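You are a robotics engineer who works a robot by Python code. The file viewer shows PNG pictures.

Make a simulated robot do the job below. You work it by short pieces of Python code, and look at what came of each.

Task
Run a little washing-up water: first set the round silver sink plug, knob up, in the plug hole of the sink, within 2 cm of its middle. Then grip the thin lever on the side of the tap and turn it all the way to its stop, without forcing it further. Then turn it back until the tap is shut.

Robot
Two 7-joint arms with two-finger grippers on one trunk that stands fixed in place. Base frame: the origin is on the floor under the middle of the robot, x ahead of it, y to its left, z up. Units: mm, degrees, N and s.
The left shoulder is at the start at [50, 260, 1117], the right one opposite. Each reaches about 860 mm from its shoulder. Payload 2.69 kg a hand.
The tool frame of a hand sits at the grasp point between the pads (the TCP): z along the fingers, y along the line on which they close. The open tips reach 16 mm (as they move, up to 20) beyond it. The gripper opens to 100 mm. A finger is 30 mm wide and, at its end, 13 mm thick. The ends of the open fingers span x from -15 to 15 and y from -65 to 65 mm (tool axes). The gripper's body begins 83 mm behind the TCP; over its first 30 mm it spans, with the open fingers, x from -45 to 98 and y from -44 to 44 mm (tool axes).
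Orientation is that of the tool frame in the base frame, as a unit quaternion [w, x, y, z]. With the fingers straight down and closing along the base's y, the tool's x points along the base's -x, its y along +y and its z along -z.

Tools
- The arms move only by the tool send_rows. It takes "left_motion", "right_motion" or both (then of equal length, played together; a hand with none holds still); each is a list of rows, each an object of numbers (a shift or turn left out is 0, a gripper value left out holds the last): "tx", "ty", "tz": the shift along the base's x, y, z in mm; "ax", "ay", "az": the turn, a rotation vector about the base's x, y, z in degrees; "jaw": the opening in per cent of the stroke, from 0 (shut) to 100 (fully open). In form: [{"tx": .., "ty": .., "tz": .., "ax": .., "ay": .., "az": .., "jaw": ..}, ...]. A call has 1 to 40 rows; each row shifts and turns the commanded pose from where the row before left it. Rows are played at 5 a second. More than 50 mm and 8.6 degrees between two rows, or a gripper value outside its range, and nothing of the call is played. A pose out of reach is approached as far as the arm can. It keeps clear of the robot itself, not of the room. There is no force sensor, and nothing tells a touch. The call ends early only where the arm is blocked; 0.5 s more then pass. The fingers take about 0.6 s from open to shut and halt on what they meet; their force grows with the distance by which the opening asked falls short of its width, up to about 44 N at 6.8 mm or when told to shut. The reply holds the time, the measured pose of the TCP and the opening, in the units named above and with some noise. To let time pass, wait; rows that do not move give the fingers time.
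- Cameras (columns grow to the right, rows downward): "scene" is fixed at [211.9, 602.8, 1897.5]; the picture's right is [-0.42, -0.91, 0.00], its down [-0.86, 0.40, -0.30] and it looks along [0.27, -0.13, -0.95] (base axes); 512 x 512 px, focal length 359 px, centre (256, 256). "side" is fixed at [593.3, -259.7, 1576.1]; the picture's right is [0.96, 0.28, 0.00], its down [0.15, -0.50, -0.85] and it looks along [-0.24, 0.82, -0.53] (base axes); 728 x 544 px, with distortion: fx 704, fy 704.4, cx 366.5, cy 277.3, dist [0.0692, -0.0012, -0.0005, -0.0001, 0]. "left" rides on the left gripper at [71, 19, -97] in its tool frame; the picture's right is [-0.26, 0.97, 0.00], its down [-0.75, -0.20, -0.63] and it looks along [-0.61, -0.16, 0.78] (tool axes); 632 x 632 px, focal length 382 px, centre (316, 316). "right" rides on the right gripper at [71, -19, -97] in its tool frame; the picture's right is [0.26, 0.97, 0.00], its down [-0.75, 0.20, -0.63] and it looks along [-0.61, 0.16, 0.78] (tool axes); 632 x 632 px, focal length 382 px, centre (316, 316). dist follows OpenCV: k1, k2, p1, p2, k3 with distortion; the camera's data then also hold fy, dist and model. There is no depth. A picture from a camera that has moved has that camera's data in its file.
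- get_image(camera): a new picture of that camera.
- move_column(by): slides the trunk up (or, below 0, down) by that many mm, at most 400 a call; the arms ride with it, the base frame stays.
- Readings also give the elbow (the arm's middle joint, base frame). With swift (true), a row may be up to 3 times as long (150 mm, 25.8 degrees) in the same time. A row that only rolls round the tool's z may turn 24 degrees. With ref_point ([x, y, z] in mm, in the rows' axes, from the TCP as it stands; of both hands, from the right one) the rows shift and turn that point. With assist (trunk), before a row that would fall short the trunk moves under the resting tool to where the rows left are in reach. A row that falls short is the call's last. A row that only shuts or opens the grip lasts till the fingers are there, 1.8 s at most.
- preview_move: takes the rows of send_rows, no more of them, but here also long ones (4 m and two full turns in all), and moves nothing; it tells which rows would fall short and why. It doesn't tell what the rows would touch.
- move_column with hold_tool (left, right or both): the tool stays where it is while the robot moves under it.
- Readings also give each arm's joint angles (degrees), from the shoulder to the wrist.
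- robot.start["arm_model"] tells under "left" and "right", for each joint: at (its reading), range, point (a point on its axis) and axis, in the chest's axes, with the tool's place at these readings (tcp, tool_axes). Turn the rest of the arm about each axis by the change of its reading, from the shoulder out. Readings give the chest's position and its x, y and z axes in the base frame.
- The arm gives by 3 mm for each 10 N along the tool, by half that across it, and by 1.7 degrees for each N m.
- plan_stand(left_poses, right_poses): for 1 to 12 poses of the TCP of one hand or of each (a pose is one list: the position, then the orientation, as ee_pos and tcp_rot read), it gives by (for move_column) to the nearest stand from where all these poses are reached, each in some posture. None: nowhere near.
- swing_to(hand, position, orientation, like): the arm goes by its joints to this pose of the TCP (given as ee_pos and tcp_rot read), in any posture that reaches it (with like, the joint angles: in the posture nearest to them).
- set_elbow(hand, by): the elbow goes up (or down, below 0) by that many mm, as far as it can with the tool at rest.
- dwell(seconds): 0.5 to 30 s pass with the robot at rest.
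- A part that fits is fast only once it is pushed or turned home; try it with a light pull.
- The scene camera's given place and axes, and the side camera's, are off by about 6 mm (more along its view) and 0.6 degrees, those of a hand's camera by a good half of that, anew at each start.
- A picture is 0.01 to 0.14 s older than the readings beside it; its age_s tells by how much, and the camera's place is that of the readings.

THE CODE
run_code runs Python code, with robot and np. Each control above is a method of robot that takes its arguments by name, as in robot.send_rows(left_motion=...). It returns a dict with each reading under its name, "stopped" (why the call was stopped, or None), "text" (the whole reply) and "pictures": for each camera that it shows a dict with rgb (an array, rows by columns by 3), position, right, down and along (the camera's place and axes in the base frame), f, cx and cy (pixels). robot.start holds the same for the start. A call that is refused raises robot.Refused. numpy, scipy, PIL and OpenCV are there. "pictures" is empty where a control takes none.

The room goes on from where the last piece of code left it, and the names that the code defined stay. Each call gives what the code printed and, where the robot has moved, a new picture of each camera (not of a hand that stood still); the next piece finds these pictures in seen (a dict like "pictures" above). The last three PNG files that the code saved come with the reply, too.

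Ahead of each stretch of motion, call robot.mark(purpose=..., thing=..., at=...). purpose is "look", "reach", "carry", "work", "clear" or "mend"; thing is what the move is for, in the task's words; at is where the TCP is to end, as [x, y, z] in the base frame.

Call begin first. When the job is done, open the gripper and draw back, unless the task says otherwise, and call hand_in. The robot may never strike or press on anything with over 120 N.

Request:
begin()

```text
The code runs in /workdir/runs/start0.
t: 0.0
left_ee_pos: [272.0, 394.5, 1189.9]
left_tcp_rot: [0.0, 0.0, 1.0, 0.0]
left_finger_gap: 100.4
left_joint angles: [18.7, 118.2, 19.3, 115.6, -46.2, 109.1, -146.5]
left_elbow: [14.6, 549.3, 1276.1]
right_ee_pos: [375.6, 35.3, 1208.3]
right_tcp_rot: [0.0, 0.001, 1.0, 0.0]
right_finger_gap: 100.0
right_joint angles: [117.9, 2.1, -70.7, 78.4, -64.4, 113.3, -93.5]
right_elbow: [339.5, -253.0, 1277.7]
trunk travel left (down, up): [-175.0, 148.0]
chest position: [-0.0, -1.1, 1117.1]
chest axes: [[1.0, -0.0002, 0.0], [0.0002, 1.0, 0.0], [0.0, 0.0, 1.0]]
at 0 s; pictures: scene, right, left, side
```

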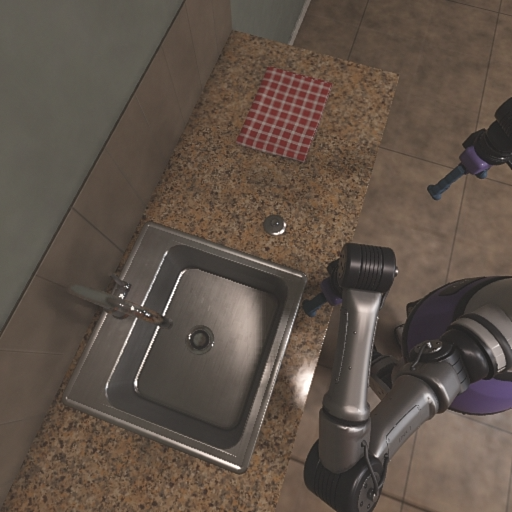

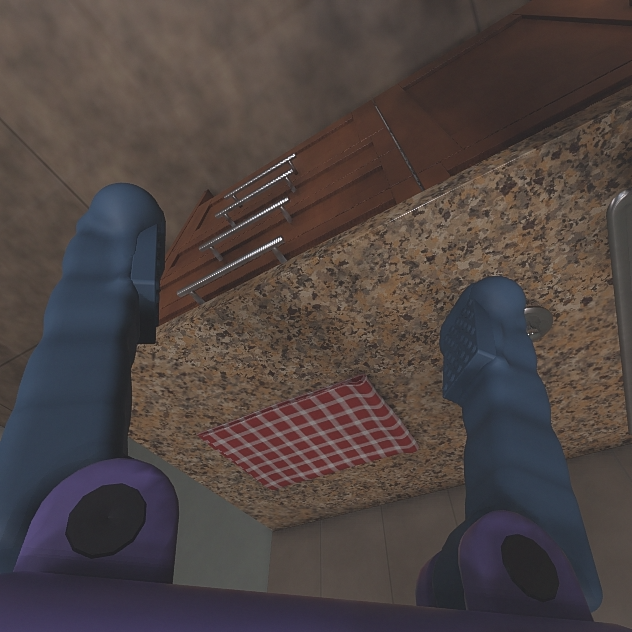

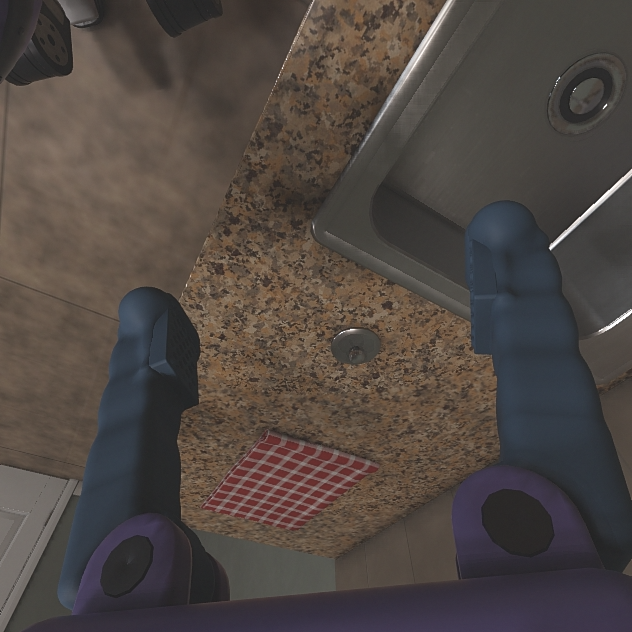

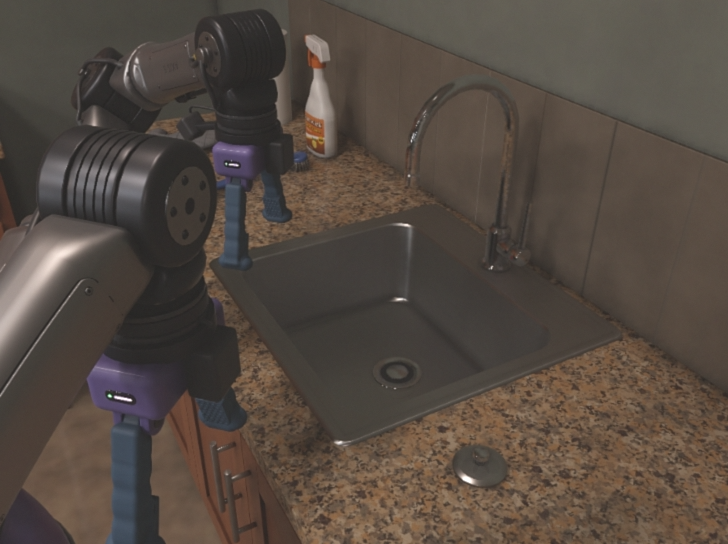

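```python
import numpy as np, cv2, json
from PIL import Image
S=robot.start
print(S.keys())
for k,v in S['pictures'].items():
    print(k,{a:(b if a!='rgb' else b.shape) for a,b in v.items()})
print(S['arm_model'])
P0=S['pictures']
def crop(p,box,s,name,gain=1.0):
    im=Image.fromarray(np.clip(p['rgb'].astype(float)*gain,0,255).astype(np.uint8)).crop(box)
    im=im.resize((im.width*s,im.height*s),Image.BICUBIC); im.save(name)
crop(P0['side'],(380,60,580,290),5,'a.png',1.5)
crop(P0['scene'],(55,250,235,380),6,'b.png',1.5)
crop(P0['side'],(350,330,530,500),6,'c.png',1.5)
```

```text
dict_keys(['stopped', 'text', 't', 'left_ee_pos', 'left_tcp_rot', 'left_finger_gap', 'left_joint angles', 'left_elbow', 'right_ee_pos', 'right_tcp_rot', 'right_finger_gap', 'right_joint angles', 'right_elbow', 'trunk travel left (down, up)', 'chest position', 'chest axes', 'pictures', 'arm_model'])
scene {'position': array([ 211.9,  602.8, 1897.5]), 'right': array([-0.4225, -0.9063,  0.    ]), 'down': array([-0.8645,  0.403 , -0.3003]), 'along': array([ 0.2722, -0.1269, -0.9539]), 'f': 359.0, 'cx': 256.0, 'cy': 256.0, 'age_s': 0.022, 'rgb': (512, 512, 3)}
right {'position': array([ 302.7,   15.4, 1304.2]), 'right': array([-2.583e-01,  9.661e-01,  8.000e-04]), 'down': array([0.7499, 0.2   , 0.6307]), 'along': array([ 0.6091,  0.1635, -0.7761]), 'f': 382.1, 'cx': 316.0, 'cy': 316.0, 'age_s': 0.031, 'rgb': (632, 632, 3)}
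left {'position': array([ 200.2,  413.4, 1286.9]), 'right': array([ 2.564e-01,  9.666e-01, -8.000e-04]), 'down': array([ 0.7502, -0.1985,  0.6308]), 'along': array([ 0.6095, -0.1623, -0.776 ]), 'f': 382.1, 'cx': 316.0, 'cy': 316.0, 'age_s': 0.039, 'rgb': (632, 632, 3)}
side {'position': array([ 593.3, -259.7, 1576.1]), 'right': array([0.9605, 0.2783, 0.    ]), 'down': array([ 0.1461, -0.5043, -0.8511]), 'along': array([-0.2368,  0.8175, -0.525 ]), 'f': 704.0, 'cx': 366.5, 'cy': 277.3, 'fy': 704.4, 'dist': array([ 0.0692, -0.0012, -0.0005, -0.0001,  0.    ]), 'model': 'radial', 'age_s': 0.031, 'rgb': (544, 728, 3)}
{'left': {'at': [18.72, 118.19, 19.29, 115.62, -46.21, 109.15, -146.47], 'range': [[-66.0, 170.0], [-23.0, 147.0], [-147.0, 147.0], [2.0, 144.0], [-164.0, 164.0], [-115.0, 115.0], [-172.0, 172.0]], 'point': [[50.0, 191.4, 0.0], [50.0, 260.0, 0.0], [35.0, 347.3, 44.3], [16.0, 547.7, 159.2], [100.8, 508.8, 205.9], [272.1, 395.3, 277.4], [272.1, 395.3, 222.4]], 'axis': [[0.0, -1.0, 0.0], [0.9471, 0.0, 0.3209], [0.1516, -0.8814, -0.4474], [0.5798, 0.4459, -0.6819], [-0.7874, 0.5218, -0.3283], [0.5524, 0.8336, 0.0], [-0.0002, 0.0002, 1.0]], 'slides': [False, False, False, False, False, False, False], 'tcp': [272.2, 395.3, 72.4], 'tool_axes': [[-1.0, 0.0001, -0.0002], [0.0001, 1.0, -0.0002], [0.0002, -0.0002, -1.0]]}, 'right': {'at': [117.92, 2.12, -70.74, 78.36, -64.44, 113.31, -93.55], 'range': [[-66.0, 170.0], [-23.0, 147.0], [-147.0, 147.0], [2.0, 144.0], [-164.0, 164.0], [-115.0, 115.0], [-172.0, 172.0]], 'point': [[50.0, -191.4, 0.0], [50.0, -260.0, 0.0], [137.4, -263.7, 46.3], [338.9, -253.3, 160.6], [362.6, -164.0, 209.0], [375.0, 35.5, 295.2], [375.0, 35.5, 240.2]], 'axis': [[0.0, -1.0, 0.0], [0.4682, 0.0, -0.8836], [0.883, -0.0369, 0.4679], [-0.4528, -0.3296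, 0.8285], [0.0571, 0.9165, 0.3958], [-0.9981, 0.0621, 0.0001], [-0.0001, 0.0001, -1.0]], 'slides': [False, False, False, False, False, False, False], 'tcp': [375.0, 35.5, 90.2], 'tool_axes': [[-1.0, 0.0003, 0.0001], [0.0003, 1.0, 0.0001], [-0.0001, 0.0001, -1.0]]}}
at 0 s; pictures: a.png, b.png, c.png
```

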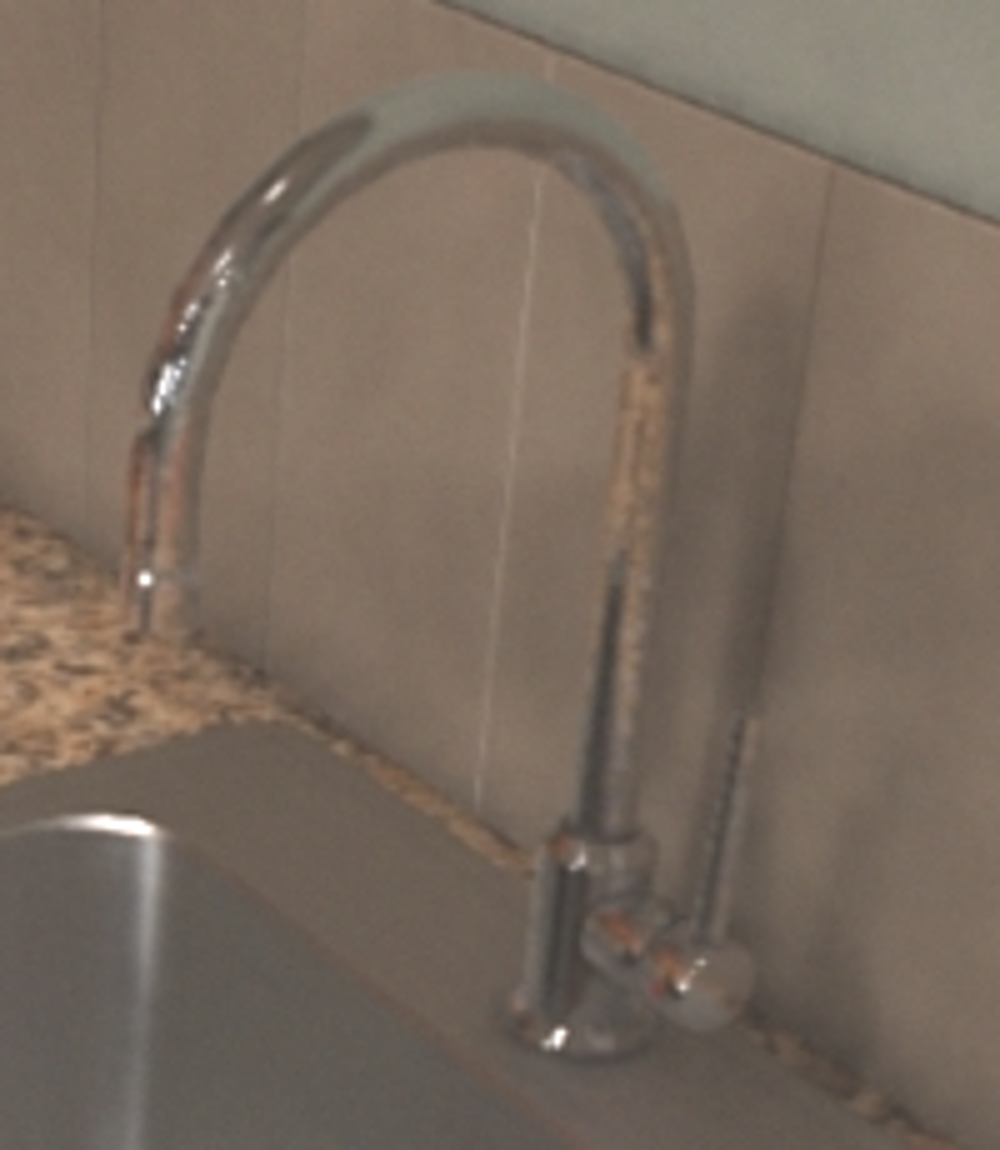

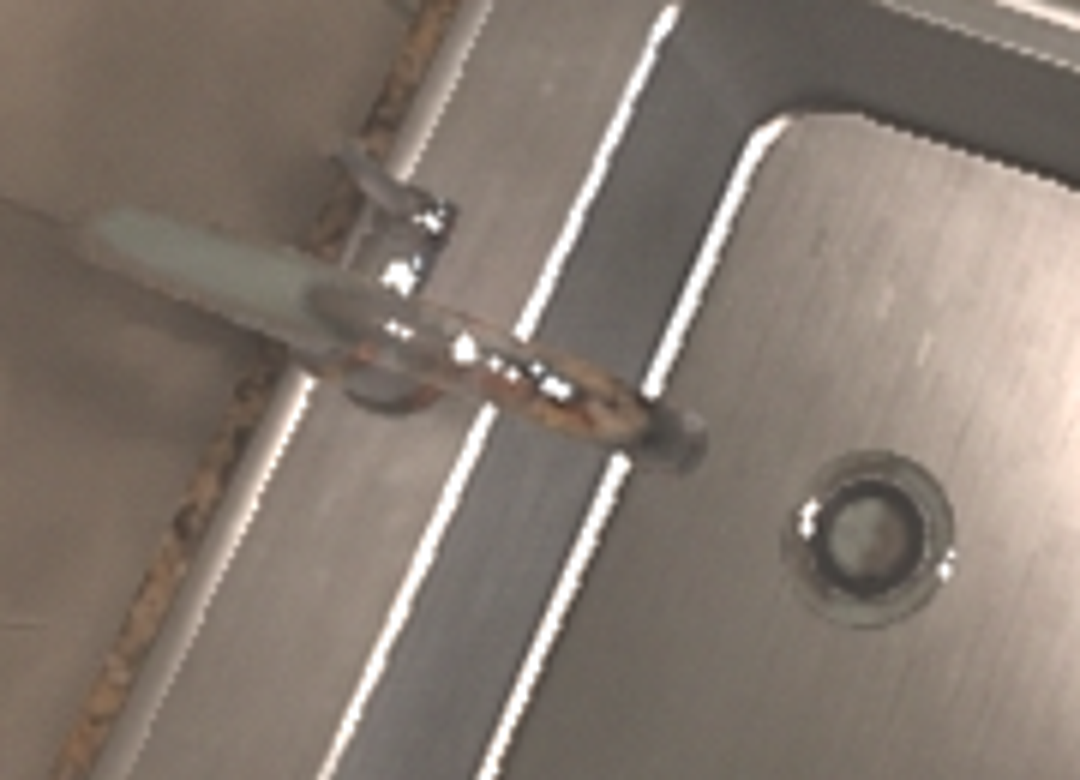

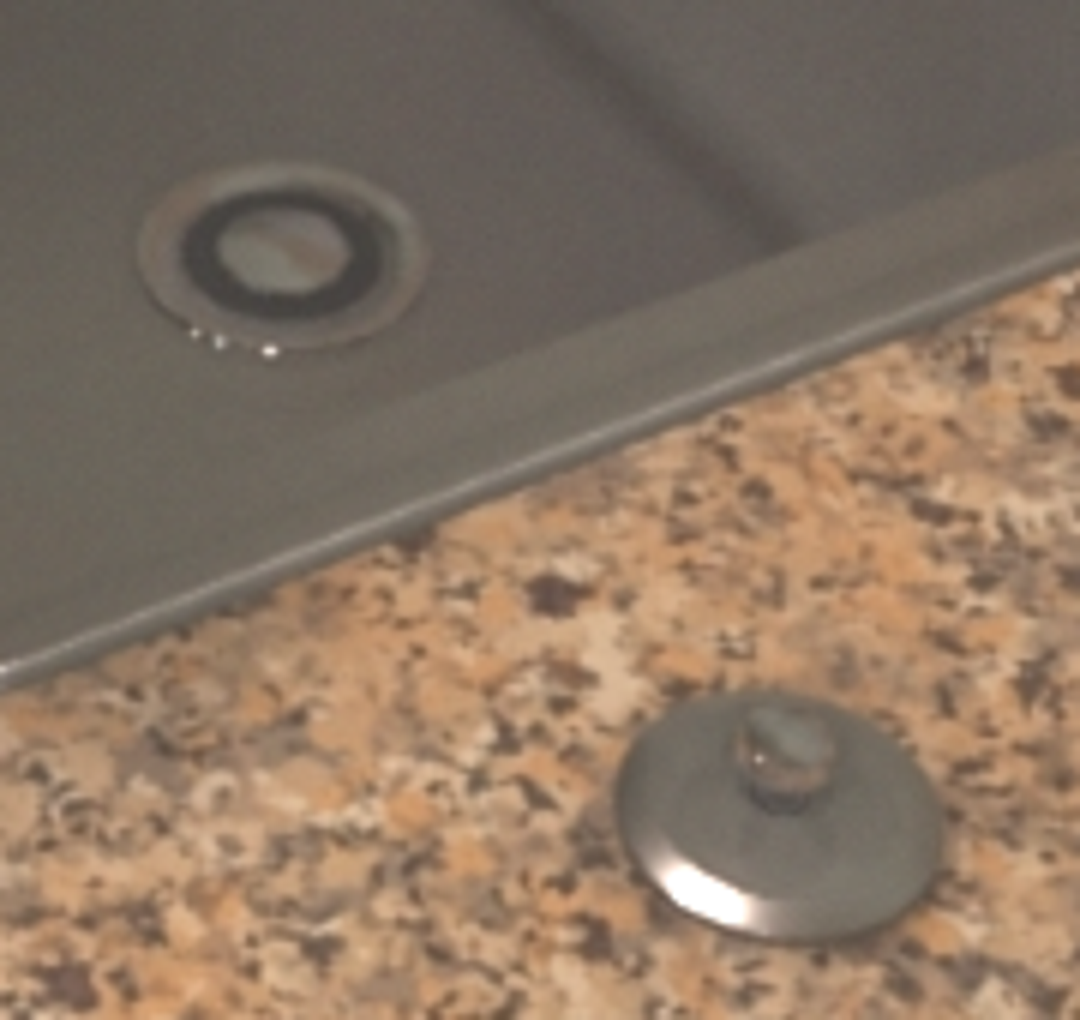

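```python
from scipy.spatial.transform import Rotation as Rot
from scipy.optimize import least_squares
def KD(p):
    K=np.array([[p['f'],0,p['cx']],[0,p.get('fy',p['f']),p['cy']],[0,0,1.]])
    D=np.array(p.get('dist',np.zeros(5)),float)
    return K,D
def Rc(p): return np.array([p['right'],p['down'],p['along']],float)
def ray(p,uv):
    K,D=KD(p)
    n=cv2.undistortPoints(np.array([[uv]],float),K,D)[0,0]
    d=Rc(p).T@np.array([n[0],n[1],1.]); return np.array(p['position'],float),d/np.linalg.norm(d)
def proj(p,X):
    K,D=KD(p)
    X=np.atleast_2d(np.array(X,float))
    c=(X-np.array(p['position']))@Rc(p).T
    uv,_=cv2.projectPoints(c,np.zeros(3),np.zeros(3),K,D)
    return uv[:,0,:] if len(X)>1 else uv[0,0]
def tri(obs):
    A=np.zeros((3,3));b=np.zeros(3)
    for p,uv in obs:
        o,d=ray(p,uv);M=np.eye(3)-np.outer(d,d);A+=M;b+=M@o
    X=np.linalg.solve(A,b)
    return X.round(1),[(proj(p,X)-uv).round(1) for p,uv in obs]
def onz(p,uv,z):
    o,d=ray(p,uv);return o+d*(z-o[2])/d[2]
crop(P0['left'],(300,300,410,390),9,'a.png',1.7)
crop(P0['left'],(520,30,632,160),8,'b.png',1.7)
A=Image.fromarray(np.clip(P0['scene']['rgb']*1.5,0,255).astype(np.uint8)).crop((250,200,300,250)).resize((600,600),Image.BICUBIC)
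B=Image.fromarray(np.clip(P0['right']['rgb']*1.5,0,255).astype(np.uint8)).crop((510,295,560,345)).resize((600,600),Image.BICUBIC)
C=Image.new('RGB',(1200,600));C.paste(A,(0,0));C.paste(B,(600,0));C.save('c.png')
```

```text
at 0 s; pictures: a.png, b.png, c.png
```

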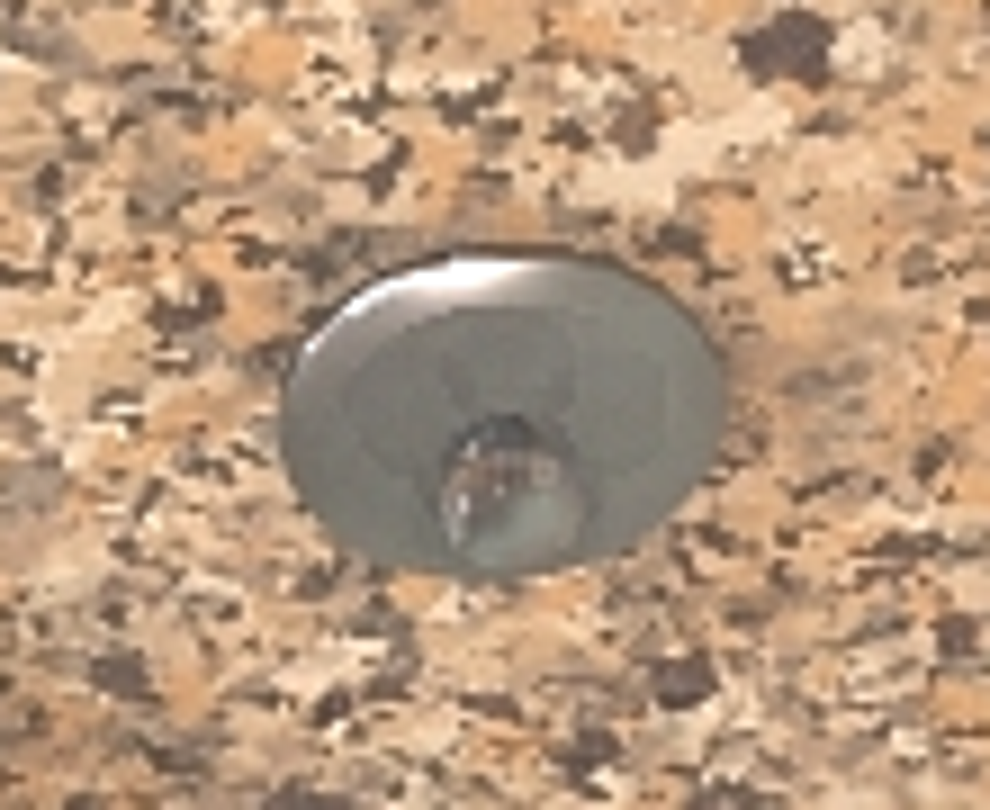

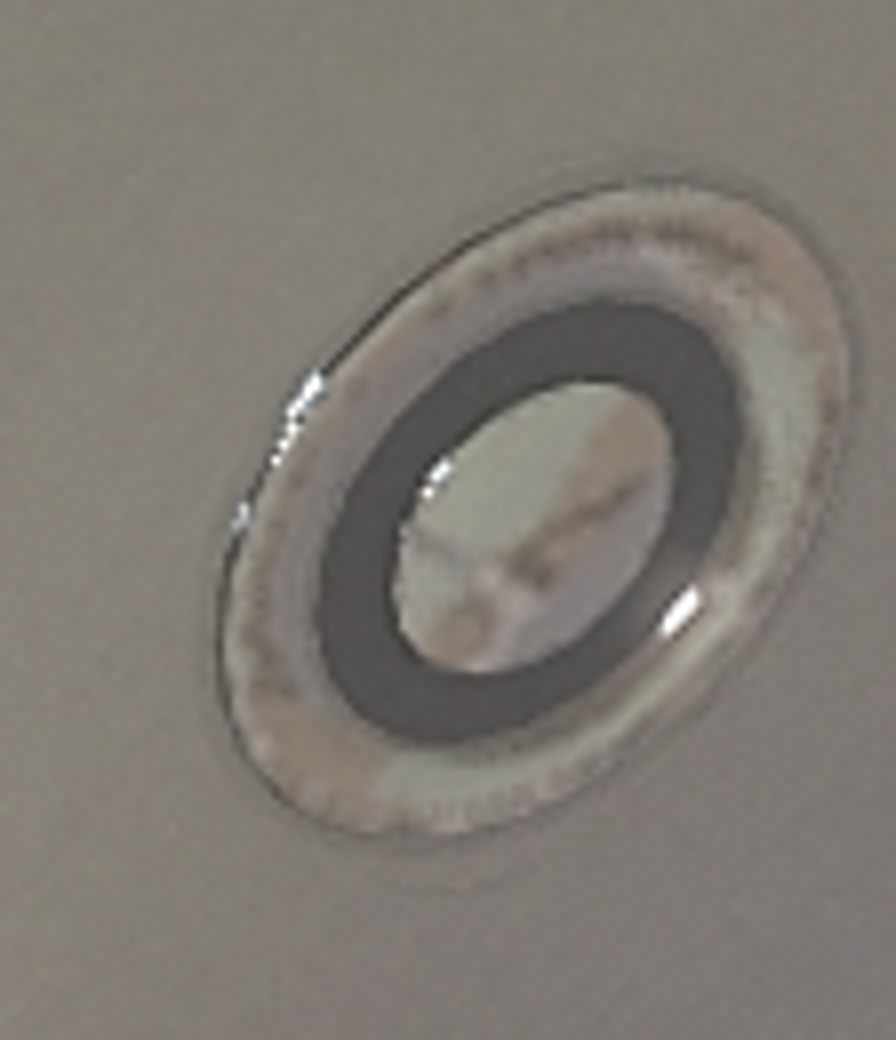

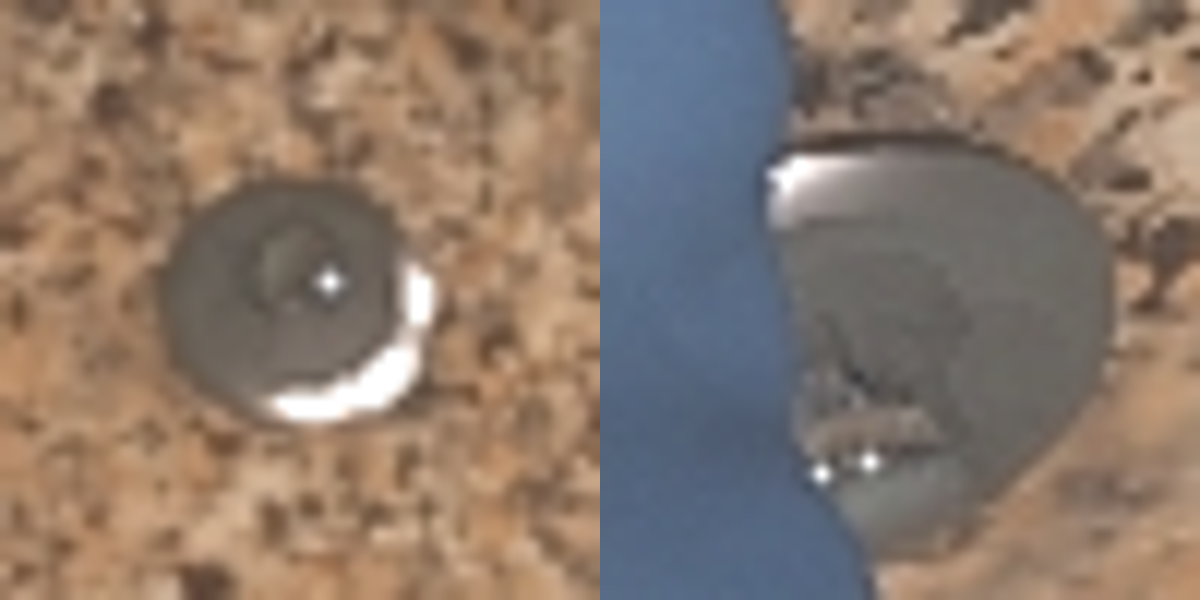

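```python
sc,sd,L,R=P0['scene'],P0['side'],P0['left'],P0['right']
def cc(x0,y0,s,x,y): return (x0+x/s,y0+y/s)
plug_disc=[(sc,cc(250,200,12,295,302)),(sd,cc(350,330,6,780,815)),(L,cc(300,300,9,503,414))]
plug_knob=[(sc,cc(250,200,12,297,270)),(sd,cc(350,330,6,785,750)),(L,cc(300,300,9,512,508)),(R,cc(510,295,12,280,470))]
hole=[(sc,cc(55,250,6,869,539)),(sd,cc(350,330,6,282,254)),(L,cc(520,30,8,531,523))]
for n,o in (('disc',plug_disc),('knob',plug_knob),('hole',hole)): print(n,tri(o))
print('lever top',tri([(sc,cc(55,250,6,345,155)),(sd,cc(380,60,5,750,712))]))
print('hub end',tri([(sc,cc(55,250,6,425,205)),(sd,cc(380,60,5,712,985))]))
print('spout end',tri([(sc,cc(55,250,6,675,440)),(sd,cc(380,60,5,157,635))]))
print('tap base',tri([(sc,cc(55,250,6,395,365)),(sd,cc(380,60,5,580,1020))]))
print('sink c1',tri([(sc,(308,274)),(sd,(338,446)),(L,(311,233))]))
print('sink c2',tri([(sc,(147,221)),(sd,(624,334))]))
print('sink c3',tri([(sc,(65,402)),(sd,(435,204))]))
print('sink c4',tri([(sc,(245,473)),(sd,(209,262))]))
for n,p in P0.items(): Image.fromarray(p['rgb']).save(f'/tmp/s_{n}.jpg')
crop(sc,(0,180,340,512),3,'a.png',1.5)
crop(sd,(190,30,680,500),2,'b.png',1.6)
```

```text
disc (array([554.8, 378.5, 916.3]), [array([ 1.2, -0.5]), array([0.1, 0.6]), array([ 3.2, -0.6])])
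knob (array([554.5, 378.1, 933.4]), [array([ 1.5, -0. ]), array([0.1, 1.6]), array([ 3.1, -2. ]), array([0.3, 2.9])])
hole (array([367.2, 721. , 748.4]), [array([ 0.9, -1.2]), array([-0. ,  1.6]), array([ 6.7, -3.4])])
lever top (array([ 553.4,  824.6, 1069. ]), [array([-1.5, -1.8]), array([-3.2,  1.2])])
hub end (array([555.5, 826. , 966.3]), [array([-0.7, -0.8]), array([-1.6,  0.5])])
spout end (array([ 378. ,  736.1, 1115.5]), [array([-0.1, -0.1]), array([-0.1,  0. ])])
tap base (array([508.6, 874.5, 917. ]), [array([-0.7, -0.9]), array([-1.7,  0.5])])
sink c1 (array([378.7, 360.8, 918.8]), [array([0.9, 0.6]), array([ 2.3, -0.3]), array([ 0.5, -0.3])])
sink c2 (array([729.1, 719.1, 914.3]), [array([-0.3, -0.4]), array([-0.9,  0.3])])
sink c3 (array([ 350.3, 1075.8,  923.2]), [array([-1.8, -2.1]), array([-3.2,  0.8])])
sink c4 (array([  8.5, 726.8, 924. ]), [array([-0.1, -0.1]), array([-0.1, -0. ])])
at 0 s; pictures: a.png, b.png
```

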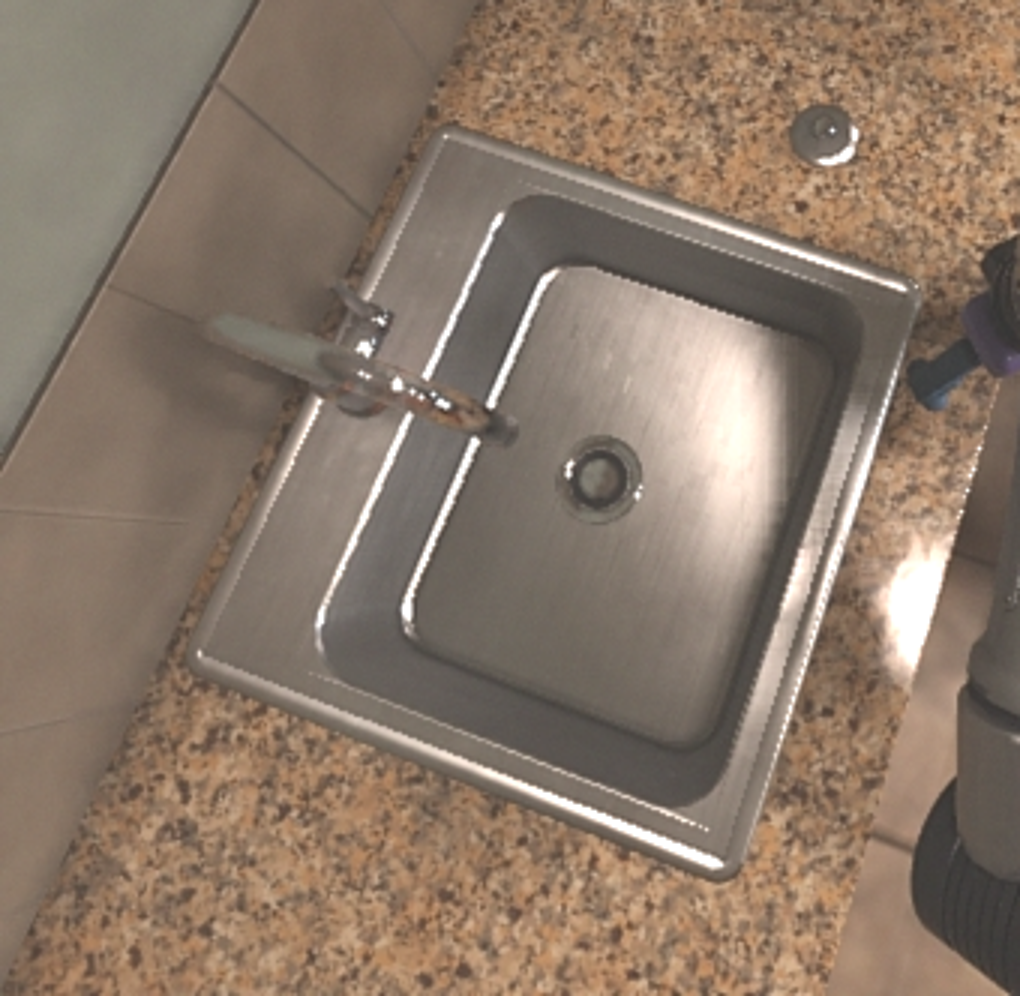

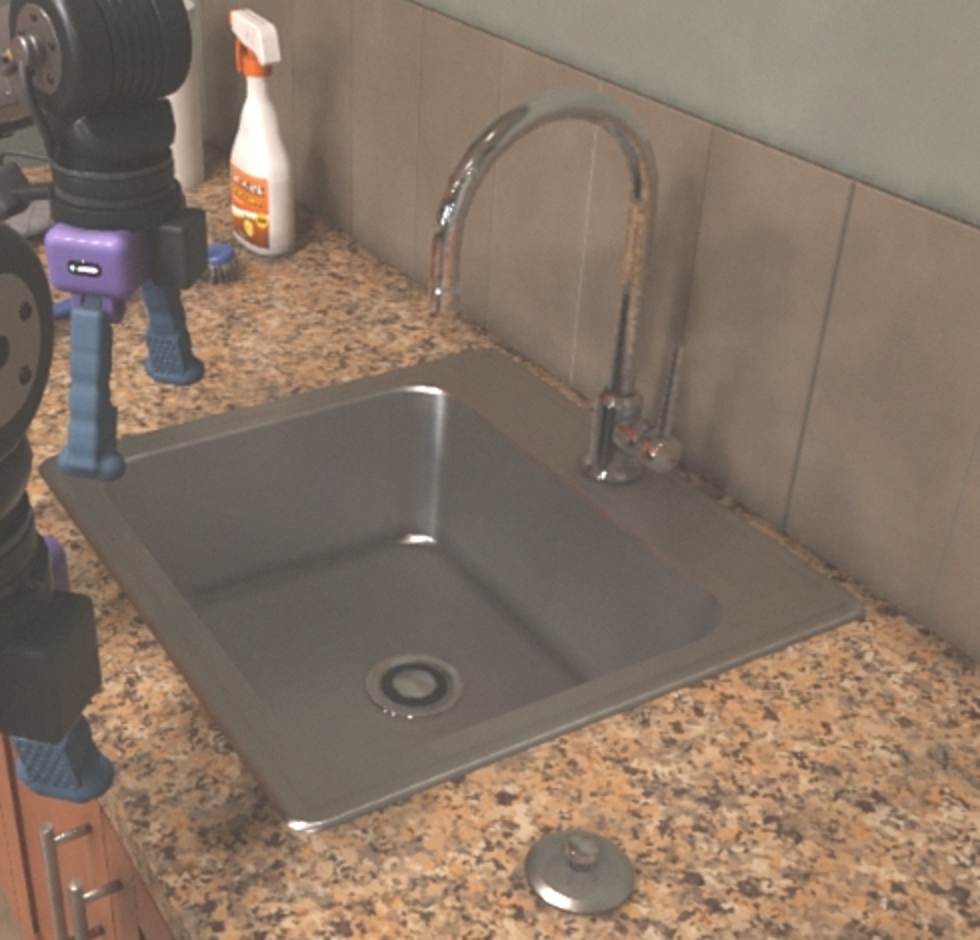

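```python
def ortho(p,z,x0,x1,y0,y1,res):
    xs=np.arange(x0,x1,res);ys=np.arange(y0,y1,res)
    X,Y=np.meshgrid(xs,ys)
    Pw=np.stack([X.ravel(),Y.ravel(),np.full(X.size,z)],1)
    c=(Pw-p['position'])@Rc(p).T
    K,D=KD(p)
    x=c[:,0]/c[:,2];y=c[:,1]/c[:,2];r2=x*x+y*y
    k=1+D[0]*r2+D[1]*r2*r2
    xd=x*k+2*D[2]*x*y+D[3]*(r2+2*x*x);yd=y*k+D[2]*(r2+2*y*y)+2*D[3]*x*y
    u=K[0,0]*xd+K[0,2]-0.5;v=K[1,1]*yd+K[1,2]-0.5
    u[c[:,2]<1]=-10
    return cv2.remap(p['rgb'],u.reshape(X.shape).astype(np.float32),v.reshape(X.shape).astype(np.float32),cv2.INTER_CUBIC)
def matches(pa,pb,z=912,box=(0,1300,-300,1100),res=1.5,h=24,sr=14,step=30,thr=0.62,blur=1.3):
    A=ortho(pa,z,*box,res);B=ortho(pb,z,*box,res)
    def g(I):
        f=I.astype(np.float32).mean(2);return cv2.GaussianBlur(f,(0,0),blur)-cv2.GaussianBlur(f,(0,0),6)
    def gr(I):
        f=cv2.blur(I.astype(np.float32),(9,9));return (f[...,0]>f[...,2]*1.12)&(f[...,0]<f[...,1]*1.5)&(f.sum(2)>60)
    a,b=g(A),g(B);ma,mb=gr(A),gr(B);out=[]
    for j in range(h+sr,a.shape[0]-h-sr,step):
        for i in range(h+sr,a.shape[1]-h-sr,step):
            if ma[j-h:j+h,i-h:i+h].mean()<0.97 or mb[j-h:j+h,i-h:i+h].mean()<0.97: continue
            t=a[j-h:j+h+1,i-h:i+h+1]
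            if t.std()<4: continue
            r=cv2.matchTemplate(b[j-h-sr:j+h+sr+1,i-h-sr:i+h+sr+1],t,cv2.TM_CCOEFF_NORMED)
            _,m,_,(u,v)=cv2.minMaxLoc(r)
            if m<thr or u in(0,2*sr) or v in (0,2*sr): continue
            du=0.5*(r[v,u-1]-r[v,u+1])/(r[v,u-1]-2*m+r[v,u+1]);dv=0.5*(r[v-1,u]-r[v+1,u])/(r[v-1,u]-2*m+r[v+1,u])
            Xa=np.array([box[0]+i*res,box[2]+j*res,z]);Xb=Xa+[(u+du-sr)*res,(v+dv-sr)*res,0]
            out.append((proj(pa,Xa),proj(pb,Xb),Xa,Xb-Xa,m))
    return out
import itertools
M0={}
for a,b in itertools.combinations(['scene','side','left','right'],2):
    m=matches(P0[a],P0[b]);M0[a,b]=m
    print(a,b,len(m),np.mean([k[3] for k in m],0).round(1) if m else None,np.std([k[3] for k in m],0).round(1) if m else None)
```

```text
scene side 53 [-0.2  0.8  0. ] [2.7 6.3 0. ]
scene left 94 [  0.2 -11.6   0. ] [1.  2.6 0. ]
scene right 96 [ -8.3 -11.7   0. ] [4.5 3.6 0. ]
side left 32 [ 2.9 -8.   0. ] [1.9 0.8 0. ]
side right 16 [-0.5 -6.8  0. ] [0.4 0.7 0. ]
left right 57 [-7.1 -0.6  0. ] [3.1 1.4 0. ]
at 0 s; pictures: none, as the robot has not moved
```

```python
names=['scene','side','left','right']
def corr(p,c):
    # c: 6 numbers in the camera's own frame (shift mm, rot deg)
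    q=dict(p);R0=Rc(p)
    u,_,vt=np.linalg.svd(R0);R0=u@vt
    q['position']=np.array(p['position'])+R0.T@c[:3]
    R1=(R0.T@Rot.from_rotvec(np.radians(c[3:])).as_matrix()).T
    q['right'],q['down'],q['along']=R1
    return q
def rays(p,uv):
    K,D=KD(p);n=cv2.undistortPoints(np.array(uv,float).reshape(-1,1,2),K,D)[:,0]
    d=np.c_[n,np.ones(len(n))]@Rc(p);return np.array(p['position'],float),d/np.linalg.norm(d,axis=1)[:,None]
def onzs(p,uv,z):
    o,d=rays(p,uv);return o+d*((z-o[2])/d[:,2])[:,None]
PAIRS=[(a,P0[a],b,P0[b],np.array([k[0] for k in m]),np.array([k[1] for k in m])) for (a,b),m in M0.items()]
def nm(p): return [k for k in names if P0[k] is p][0]
PTS=[[(nm(p),p,uv) for p,uv in o] for o in (plug_disc,plug_knob,hole)]
PTS+=[[('scene',sc,cc(55,250,6,345,155)),('side',sd,cc(380,60,5,750,712))],[('scene',sc,cc(55,250,6,675,440)),('side',sd,cc(380,60,5,157,635))]]
def tri0(obs):
    A=np.zeros((3,3));b=np.zeros(3)
    for p,uv in obs:
        o,d=ray(p,uv);M=np.eye(3)-np.outer(d,d);A+=M;b+=M@o
    return np.linalg.solve(A,b)
def resid(x):
    C={n:x[6*i:6*i+6] for i,n in enumerate(names)};z=x[24]
    r=[]
    for n in names:
        s=np.array([3.5,3.5,6,.35,.35,.35]) if n in('scene','side') else np.array([2,2,3,.22,.22,.22])
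        r.append(C[n]/s)
    for a,pa,b,pb,ua,ub in PAIRS:
        d=(onzs(corr(pa,C[a]),ua,z)-onzs(corr(pb,C[b]),ub,z))[:,:2]
        r.append((d/1.0*min(1,np.sqrt(25/len(d)))).ravel())
    for o in PTS:
        ob=[(corr(p,C[n]),uv) for n,p,uv in o];X=tri0(ob)
        for p,uv in ob: r.append((proj(p,X)-uv)/0.8)
    return np.concatenate(r)
def BA(x0=None):
    global CC,ZC,XB
    s=least_squares(resid,np.r_[np.zeros(24),912] if x0 is None else x0,loss='soft_l1',f_scale=2.5)
    XB=s.x;CC={n:s.x[6*i:6*i+6] for i,n in enumerate(names)};ZC=s.x[24]
    cov=np.linalg.inv(s.jac.T@s.jac)
    for n in names: print(n,CC[n].round(2))
    print('z',ZC,np.sqrt(cov[24,24]),'rms',np.sqrt(np.mean(s.fun**2)))
BA()
def T(obs): return tri([(corr(p,CC[n]),uv) for n,p,uv in obs])
for o in PTS: print(T(o))
for n,a,b in [('hubend',cc(55,250,6,425,205),cc(380,60,5,712,985)),('tapbase',cc(55,250,6,395,365),cc(380,60,5,580,1020)),('c1',(308,274),(338,446)),('c2',(147,221),(624,334)),('c3',(65,402),(435,204)),('c4',(245,473),(209,262))]:
    print(n,T([('scene',sc,a),('side',sd,b)]))
scc,sdc,Lc=corr(sc,CC['scene']),corr(sd,CC['side']),corr(L,CC['left'])
print('disc dia',np.linalg.norm(onz(Lc,cc(300,300,9,280,420),914)-onz(Lc,cc(300,300,9,727,400),914)),np.linalg.norm(onz(sdc,cc(350,330,6,615,805),914)-onz(sdc,cc(350,330,6,946,828),914)))
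print('knob dia',np.linalg.norm(onz(Lc,cc(300,300,9,440,508),932)-onz(Lc,cc(300,300,9,585,508),932)),np.linalg.norm(onz(sdc,cc(350,330,6,735,750),932)-onz(sdc,cc(350,330,6,836,752),932)))
print('hole dia',np.linalg.norm(onz(sdc,cc(350,330,6,137,254),748)-onz(sdc,cc(350,330,6,428,256),748)),np.linalg.norm(onz(sdc,cc(350,330,6,182,254),748)-onz(sdc,cc(350,330,6,383,256),748)))
# counter direction
e=[onz(scc,u,ZC) for u in [(399,73),(279,505),(233,31),(5,495)]];print(np.round(e));print(np.degrees(np.arctan2(*(e[0]-e[1])[1::-1])),np.degrees(np.arctan2(*(e[2]-e[3])[1::-1])))
```

```text
scene [ 1.07 -3.32  0.72 -0.01  0.2   0.58]
side [-1.95  0.22 -0.35 -0.4   0.16 -0.15]
left [-0.67 -2.2  -2.19  0.08  0.25  0.18]
right [ 0.5   2.17  2.79 -0.1  -0.15 -0.36]
z 909.2293637177061 2.5590391078524184 rms 0.5901612120956167
(array([556.8, 375.6, 911.4]), [array([-0.2,  0.1]), array([-0.2,  0.1]), array([-0.2,  0.2])])
(array([556.2, 375.7, 930.6]), [array([0.1, 0.4]), array([-0.2, -0.3]), array([-0. , -0.4]), array([-1. ,  1.1])])
(array([369.4, 722.2, 740.1]), [array([-0.1,  0.1]), array([-0. , -0.1]), array([-0.5,  0.4])])
(array([ 557.6,  818.9, 1064.7]), [array([-0.9, -1.1]), array([-1.9,  0.7])])
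(array([ 381.5,  732.3, 1109.5]), [array([0.4, 0.5]), array([ 0.9, -0.2])])
hubend (array([560. , 820.4, 961.6]), [array([-0.2, -0.3]), array([-0.5,  0.2])])
tapbase (array([513.5, 869.8, 911.3]), [array([-0.3, -0.3]), array([-0.6,  0.2])])
c1 (array([380.1, 356.1, 913.9]), [array([0.5, 0.4]), array([ 1.5, -0.2])])
c2 (array([732.4, 711. , 912.4]), [array([-0.1, -0.1]), array([-0.2,  0.1])])
c3 (array([ 355.9, 1075.3,  913.7]), [array([-1. , -1.1]), array([-1.7,  0.5])])
c4 (array([  9. , 727.8, 911.8]), [array([0.1, 0.1]), array([0.2, 0. ])])
disc dia 66.55056448523497 67.4270558666065
knob dia 21.118432127467848 20.495299692916856
hole dia 88.28182024059353 60.971669390096544
[[ 877. -263.  909.]
 [ -86.  684.  909.]
 [1295.  174.  909.]
 [ 215. 1264.  909.]]
-44.492124989364044 -45.25847694646679
at 0 s; pictures: none, as the robot has not moved
```

```python
nv=np.array([1,1,0])/np.sqrt(2);av=np.array([1,-1,0])/np.sqrt(2);zv=np.array([0,0,1.])
def W(a,n,z): return a*av+n*nv+z*zv
def AN(X): X=np.array(X,float);return np.array([X@av,X@nv,X[...,2]]).T.round(1)
def q2R(q): return Rot.from_quat([q[1],q[2],q[3],q[0]])
def R2q(r): x=r.as_quat();return [x[3],x[0],x[1],x[2]]
RD=q2R([0,0,1,0])
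def ori(yaw,lean,roll=0):
    # fingers down, leaned so that they point toward the heading 'yaw'; camera on the near side
    return Rot.from_euler('z',yaw,degrees=True)*Rot.from_euler('y',-lean,degrees=True)*RD*Rot.from_euler('z',roll,degrees=True)
AM=S['arm_model']['left']
def FK(q,chest=np.array([0,-1.1,1117.1])):
    Rm=np.eye(3);t=np.zeros(3);pts=[]
    for i in range(7):
        p=np.array(AM['point'][i]);ax=np.array(AM['axis'][i]);ax=ax/np.linalg.norm(ax)
        pts.append(Rm@p+t+chest)
        r=Rot.from_rotvec(ax*np.radians(q[i]-AM['at'][i])).as_matrix()
        t=Rm@(p-r@p)+t;Rm=Rm@r
    return Rm@np.array(AM['tcp'])+t+chest,Rot.from_matrix(Rm@np.array(AM['tool_axes']).T),np.array(pts)
lo,hi=np.array(AM['range']).T
def IK(X,Rt,q0,chest=np.array([0,-1.1,1117.1])):
    def f(q):
        p,r,_=FK(q,chest);return np.r_[p-X,(r*Rt.inv()).as_rotvec()*300,(q-q0)*0.02]
    s=least_squares(f,np.clip(q0,lo+2.1,hi-2.1),bounds=(lo+2,hi-2));return s.x,np.abs(s.fun[:6]).max()
q=np.array(AM['at'])
for nme,X,r in [('plug',[556,376,938],ori(25,0)),('up',[520,420,1000],ori(30,0)),('front',W(-230,690,960),ori(45,0)),('low',W(-250,740,830),ori(45,0)),('hole',[369,722,768],ori(45,0)),('pre',W(-170,860,1110),ori(55,50)),('lever',W(-188,974,1045),ori(55,50)),('45',W(-188,915,1022),ori(55,55)),('90',W(-188,890,962),ori(55,60))]:
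    q,e=IK(np.array(X,float),r,q);_,_,pts=FK(q)
    print(nme,q.round(0),round(e,1),'elbow',AN(pts[3]),'wrist',AN(pts[5]))
for X,r in [([556,376,938],ori(25,0))]:
    d=np.array(X)-S['left_ee_pos'];w=(r*q2R(S['left_tcp_rot']).inv()).as_rotvec(degrees=True)
    print(robot.preview_move(left_motion=[dict(tx=d[0],ty=d[1],tz=d[2],ax=w[0],ay=w[1],az=w[2])]))
# spout outline
for u in [(157,635),(170,440),(260,230),(480,110),(640,230),(655,400),(610,820)]:
    o,d=ray(sdc,cc(380,60,5,*u));t=(-250-o@av)/(d@av);print(u,AN(o+t*d))
```

```text
plug [ -51.  144.   26.   81.  -49.   63. -138.] 0.0 elbow [-123.   508.  1274.6] wrist [ 127.3  658.9 1143. ]
up [ -38.  138.   21.   85.  -50.   70. -137.] 0.0 elbow [-181.1  491.  1301. ] wrist [  70.7  664.6 1205. ]
front [  -1.  128.  -36.   92.  -46.   60. -158.] 0.0 elbow [-323.2  420.3 1311.3] wrist [-230.  690. 1165.]
low [ -25.  112.  -21.   76.  -52.   54. -161.] 0.0 elbow [-319.6  483.5 1214.4] wrist [-250.   739.9 1035. ]
hole [ -58.  112.    1.   61.  -41.   50. -170.] 0.0 elbow [-281.1  517.  1165.6] wrist [-249.6  771.4  973. ]
pre [ -16.  145.  -27.   86.  -76.   27. -113.] 0.0 elbow [-223.1  421.4 1366.9] wrist [-142.7  705.3 1241.7]
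lever [ -45.  130.   -6.   51.  -64.   29. -135.] 0.0 elbow [-211.4  512.4 1254.2] wrist [-160.7  819.3 1176.7]
45 [ -27.  126.  -14.   78. -111.   30.  -93.] 0.0 elbow [-264.3  481.4 1280. ] wrist [-158.8  749.6 1139.5]
90 [ -26.  114.  -10.   87. -142.   40.  -74.] 0.0 elbow [-307.8  485.1 1229.2] wrist [-157.1  715.1 1064.4]
{'stopped': None, 'text': 'every row is in reach', 'every row is in reach': '', 'pictures': {}}
(157, 635) [-250.   787.2 1108.5]
(170, 440) [-250.   788.9 1172.7]
(260, 230) [-250.   817.6 1233. ]
(480, 110) [-250.   895.3 1257.3]
(640, 230) [-250.   963.  1209.4]
(655, 400) [-250.   977.8 1150.2]
(610, 820) [-250.   980.6  994.3]
at 0 s; pictures: scene, side
```

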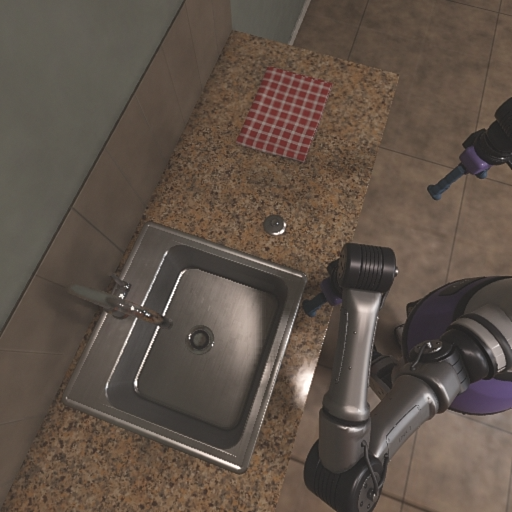

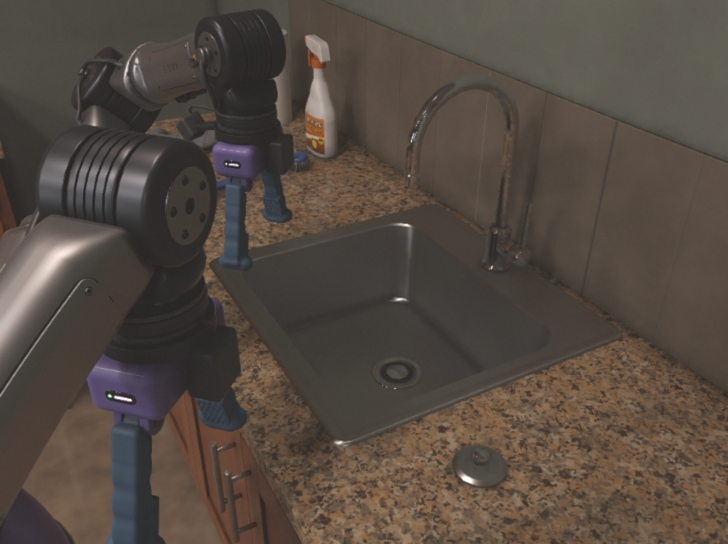

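```python
from scipy.interpolate import CubicSpline, PchipInterpolator
CMD=dict(p=np.array([272.2,394.3,1189.6]),r=RD,jaw=100.)
def mkrows(poses,jaws=None):
    rows=[];p,r=CMD['p'],CMD['r']
    for i,(p1,r1) in enumerate(poses):
        d=np.array(p1)-p;w=(r1*r.inv()).as_rotvec(degrees=True)
        row=dict(tx=float(d[0]),ty=float(d[1]),tz=float(d[2]),ax=float(w[0]),ay=float(w[1]),az=float(w[2]))
        if jaws is not None and jaws[i] is not None: row['jaw']=float(jaws[i])
        rows.append(row);p,r=np.array(p1),r1
    return rows
def ease(n,ramp=0.3):
    t=(np.arange(n)+0.5)/n;v=np.minimum(1,np.minimum(t,1-t)/ramp);s=np.cumsum(v);return s/s[-1]
def path(way,n,ramp=0.3):
    ps=np.array([CMD['p']]+[w[0] for w in way],float);rs=[CMD['r']]+[w[1] for w in way]
    rv=np.array([(r*rs[0].inv()).as_rotvec() for r in rs])
    u=np.r_[0,np.cumsum(np.maximum(np.linalg.norm(np.diff(ps,axis=0),axis=1),200*np.linalg.norm(np.diff(rv,axis=0),axis=1)))];u/=u[-1]
    fp=PchipInterpolator(u,ps);fr=PchipInterpolator(u,rv)
    return [(fp(s),Rot.from_rotvec(fr(s))*rs[0]) for s in ease(n,ramp)]
LOG=[]
def report(o):
    p=np.array(o['left_ee_pos']);r=q2R(o['left_tcp_rot'])
    print('t',o['t'],'stopped',o['stopped'],'pos',p,'AN',AN(p),'err(a,n,z)',AN(p-CMD['p']),'rot err',AN((r*CMD['r'].inv()).as_rotvec(degrees=True)*10)/10,'gap',o['left_finger_gap'])
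    print('  q',o['left_joint angles'],'elbow',AN(o['left_elbow']),'chest',o['chest position'])
def go(poses,jaws=None):
    rows=mkrows(poses,jaws)
    o=robot.send_rows(left_motion=rows)
    CMD['p'],CMD['r']=np.array(poses[-1][0]),poses[-1][1]
    LOG.append(o);report(o)
    if o['stopped']: print(o['text'])
    return o
tgt=np.array([556.3,375.7,995])
ps=path([([480,381,1085],ori(18,0)),(tgt,ori(25,0))],13)
print(robot.preview_move(left_motion=mkrows(ps))['text'], max(np.linalg.norm([r['tx'],r['ty'],r['tz']]) for r in mkrows(ps)))
robot.mark(purpose='reach',thing='sink plug',at=tgt.tolist())
o=go(ps,[None]*3+list(np.linspace(94,48,10)))
print(o['text'])
```

```text
every row is in reach 39.21067698737715
t 3.0 stopped None pos [557.4 376.1 993.9] AN [128.2 660.1 993.9] err(a,n,z) [ 0.5  1.1 -1.1] rot err [-0.04  0.16 -0.04] gap 47.6
  q [-49.4, 139.6, 36.3, 79.2, -55.0, 74.8, -135.5] elbow [-147.3  509.9 1270.3] chest [0.2, 0.2, 1115.5]
t: 3.0
left_ee_pos: [557.4, 376.1, 993.9]
left_tcp_rot: [-0.001, -0.216, 0.976, 0.001]
left_finger_gap: 47.6
left_joint angles: [-49.4, 139.6, 36.3, 79.2, -55.0, 74.8, -135.5]
left_elbow: [256.4, 464.7, 1270.3]
right_ee_pos: [375.7, 35.2, 1208.3]
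right_tcp_rot: [0.0, 0.001, 1.0, 0.0]
right_finger_gap: 100.0
right_joint angles: [118.0, 2.1, -70.7, 78.2, -64.4, 113.4, -93.6]
right_elbow: [340.2, -255.3, 1278.2]
left joints allow a turn about the tool's z of: [40.0, -310.0]
trunk travel left (down, up): [-175.0, 148.0]
chest position: [0.2, 0.2, 1115.5]
chest axes: [[1.0, 0.0, -0.0001], [0.0, 1.0, 0.0001], [0.0001, -0.0001, 1.0]]
at 3 s; pictures: scene, left, side
```

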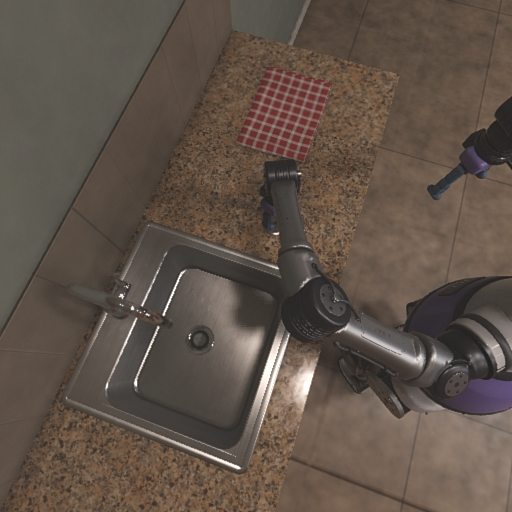

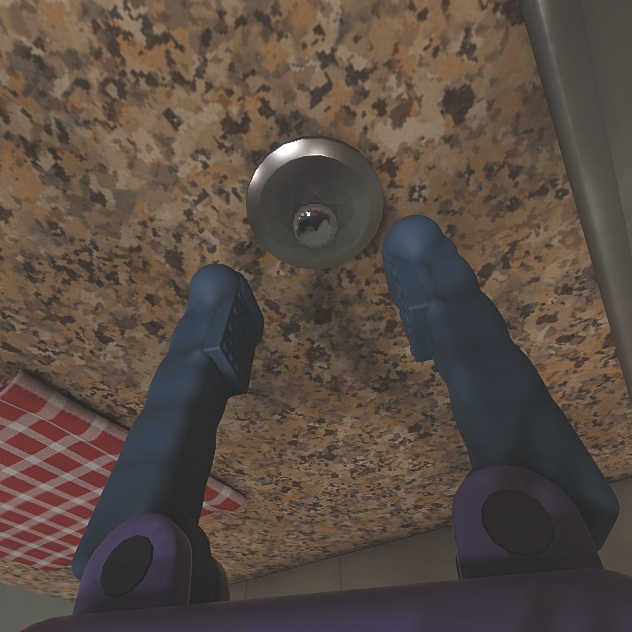

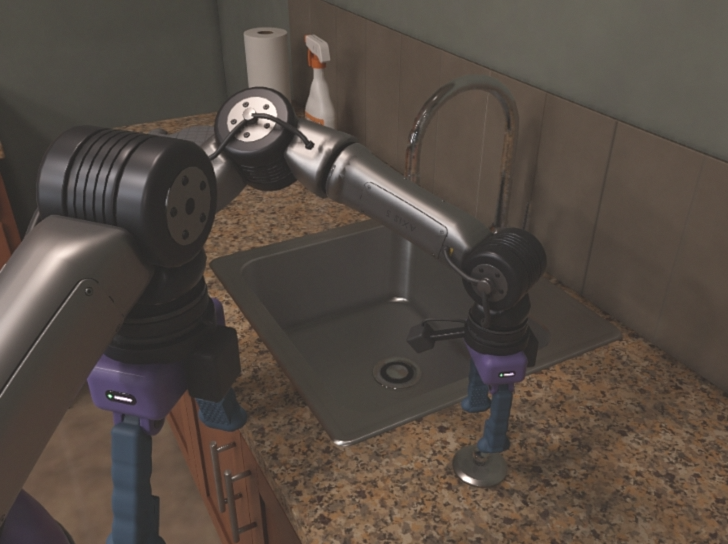

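```python
L1=seen['left']
crop(L1,(230,120,410,290),6,'a.png',1.7)
crop(seen['side'],(400,300,560,500),5,'b.png',1.6)
for n in ['left','side','scene','right']:
    m=matches(corr(P0[n],CC[n]),corr(L1,CC['left']),z=ZC,box=(350,850,150,600),res=1.0,h=24,sr=10,step=20,blur=1.6)
    print(n,len(m),np.mean([k[3] for k in m],0).round(1) if m else None,np.std([k[3] for k in m],0).round(1) if m else None)
    if len(m)>5: PAIRS.append((n,P0[n],'left',L1,np.array([k[0] for k in m]),np.array([k[1] for k in m])))
BA(XB)
for o in PTS: print(T(o))
print(proj(corr(L1,CC['left']),[T(PTS[0])[0],T(PTS[1])[0]]))
```

```text
left 100 [1.8 0.5 0. ] [0.3 0.2 0. ]
side 82 [1.9 0.6 0. ] [0.3 0.4 0. ]
scene 105 [1.9 0.6 0. ] [0.4 0.3 0. ]
right 28 [1.6 0.7 0. ] [0.3 0.4 0. ]
scene [-0.17 -2.26 -0.84 -0.    0.08  0.57]
side [-0.53 -1.05  0.56 -0.39  0.16 -0.18]
left [ 1.71 -2.93 -1.98  0.04  0.34  0.15]
right [ 2.94  2.72  3.83 -0.16 -0.13 -0.37]
z 908.7382729804135 1.8078973706584014 rms 0.4538488801281664
(array([557.7, 378.8, 910.8]), [array([-0.1,  0.1]), array([-0.2,  0.1]), array([-0.2,  0.3])])
(array([557.1, 378.8, 930.1]), [array([0.1, 0.4]), array([-0.2, -0.3]), array([ 0.1, -0.4]), array([-1.1,  1.1])])
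(array([369.9, 726. , 739.2]), [array([-0. ,  0.1]), array([-0., -0.]), array([-0.2,  0.3])])
(array([ 558.3,  822.8, 1064.6]), [array([-0.9, -1.1]), array([-2. ,  0.7])])
(array([ 381.8,  735.8, 1109.5]), [array([0.4, 0.4]), array([ 0.8, -0.2])])
[[314.80410527 209.05474667]
 [315.25176663 225.08738909]]
at 3 s; pictures: a.png, b.png
```

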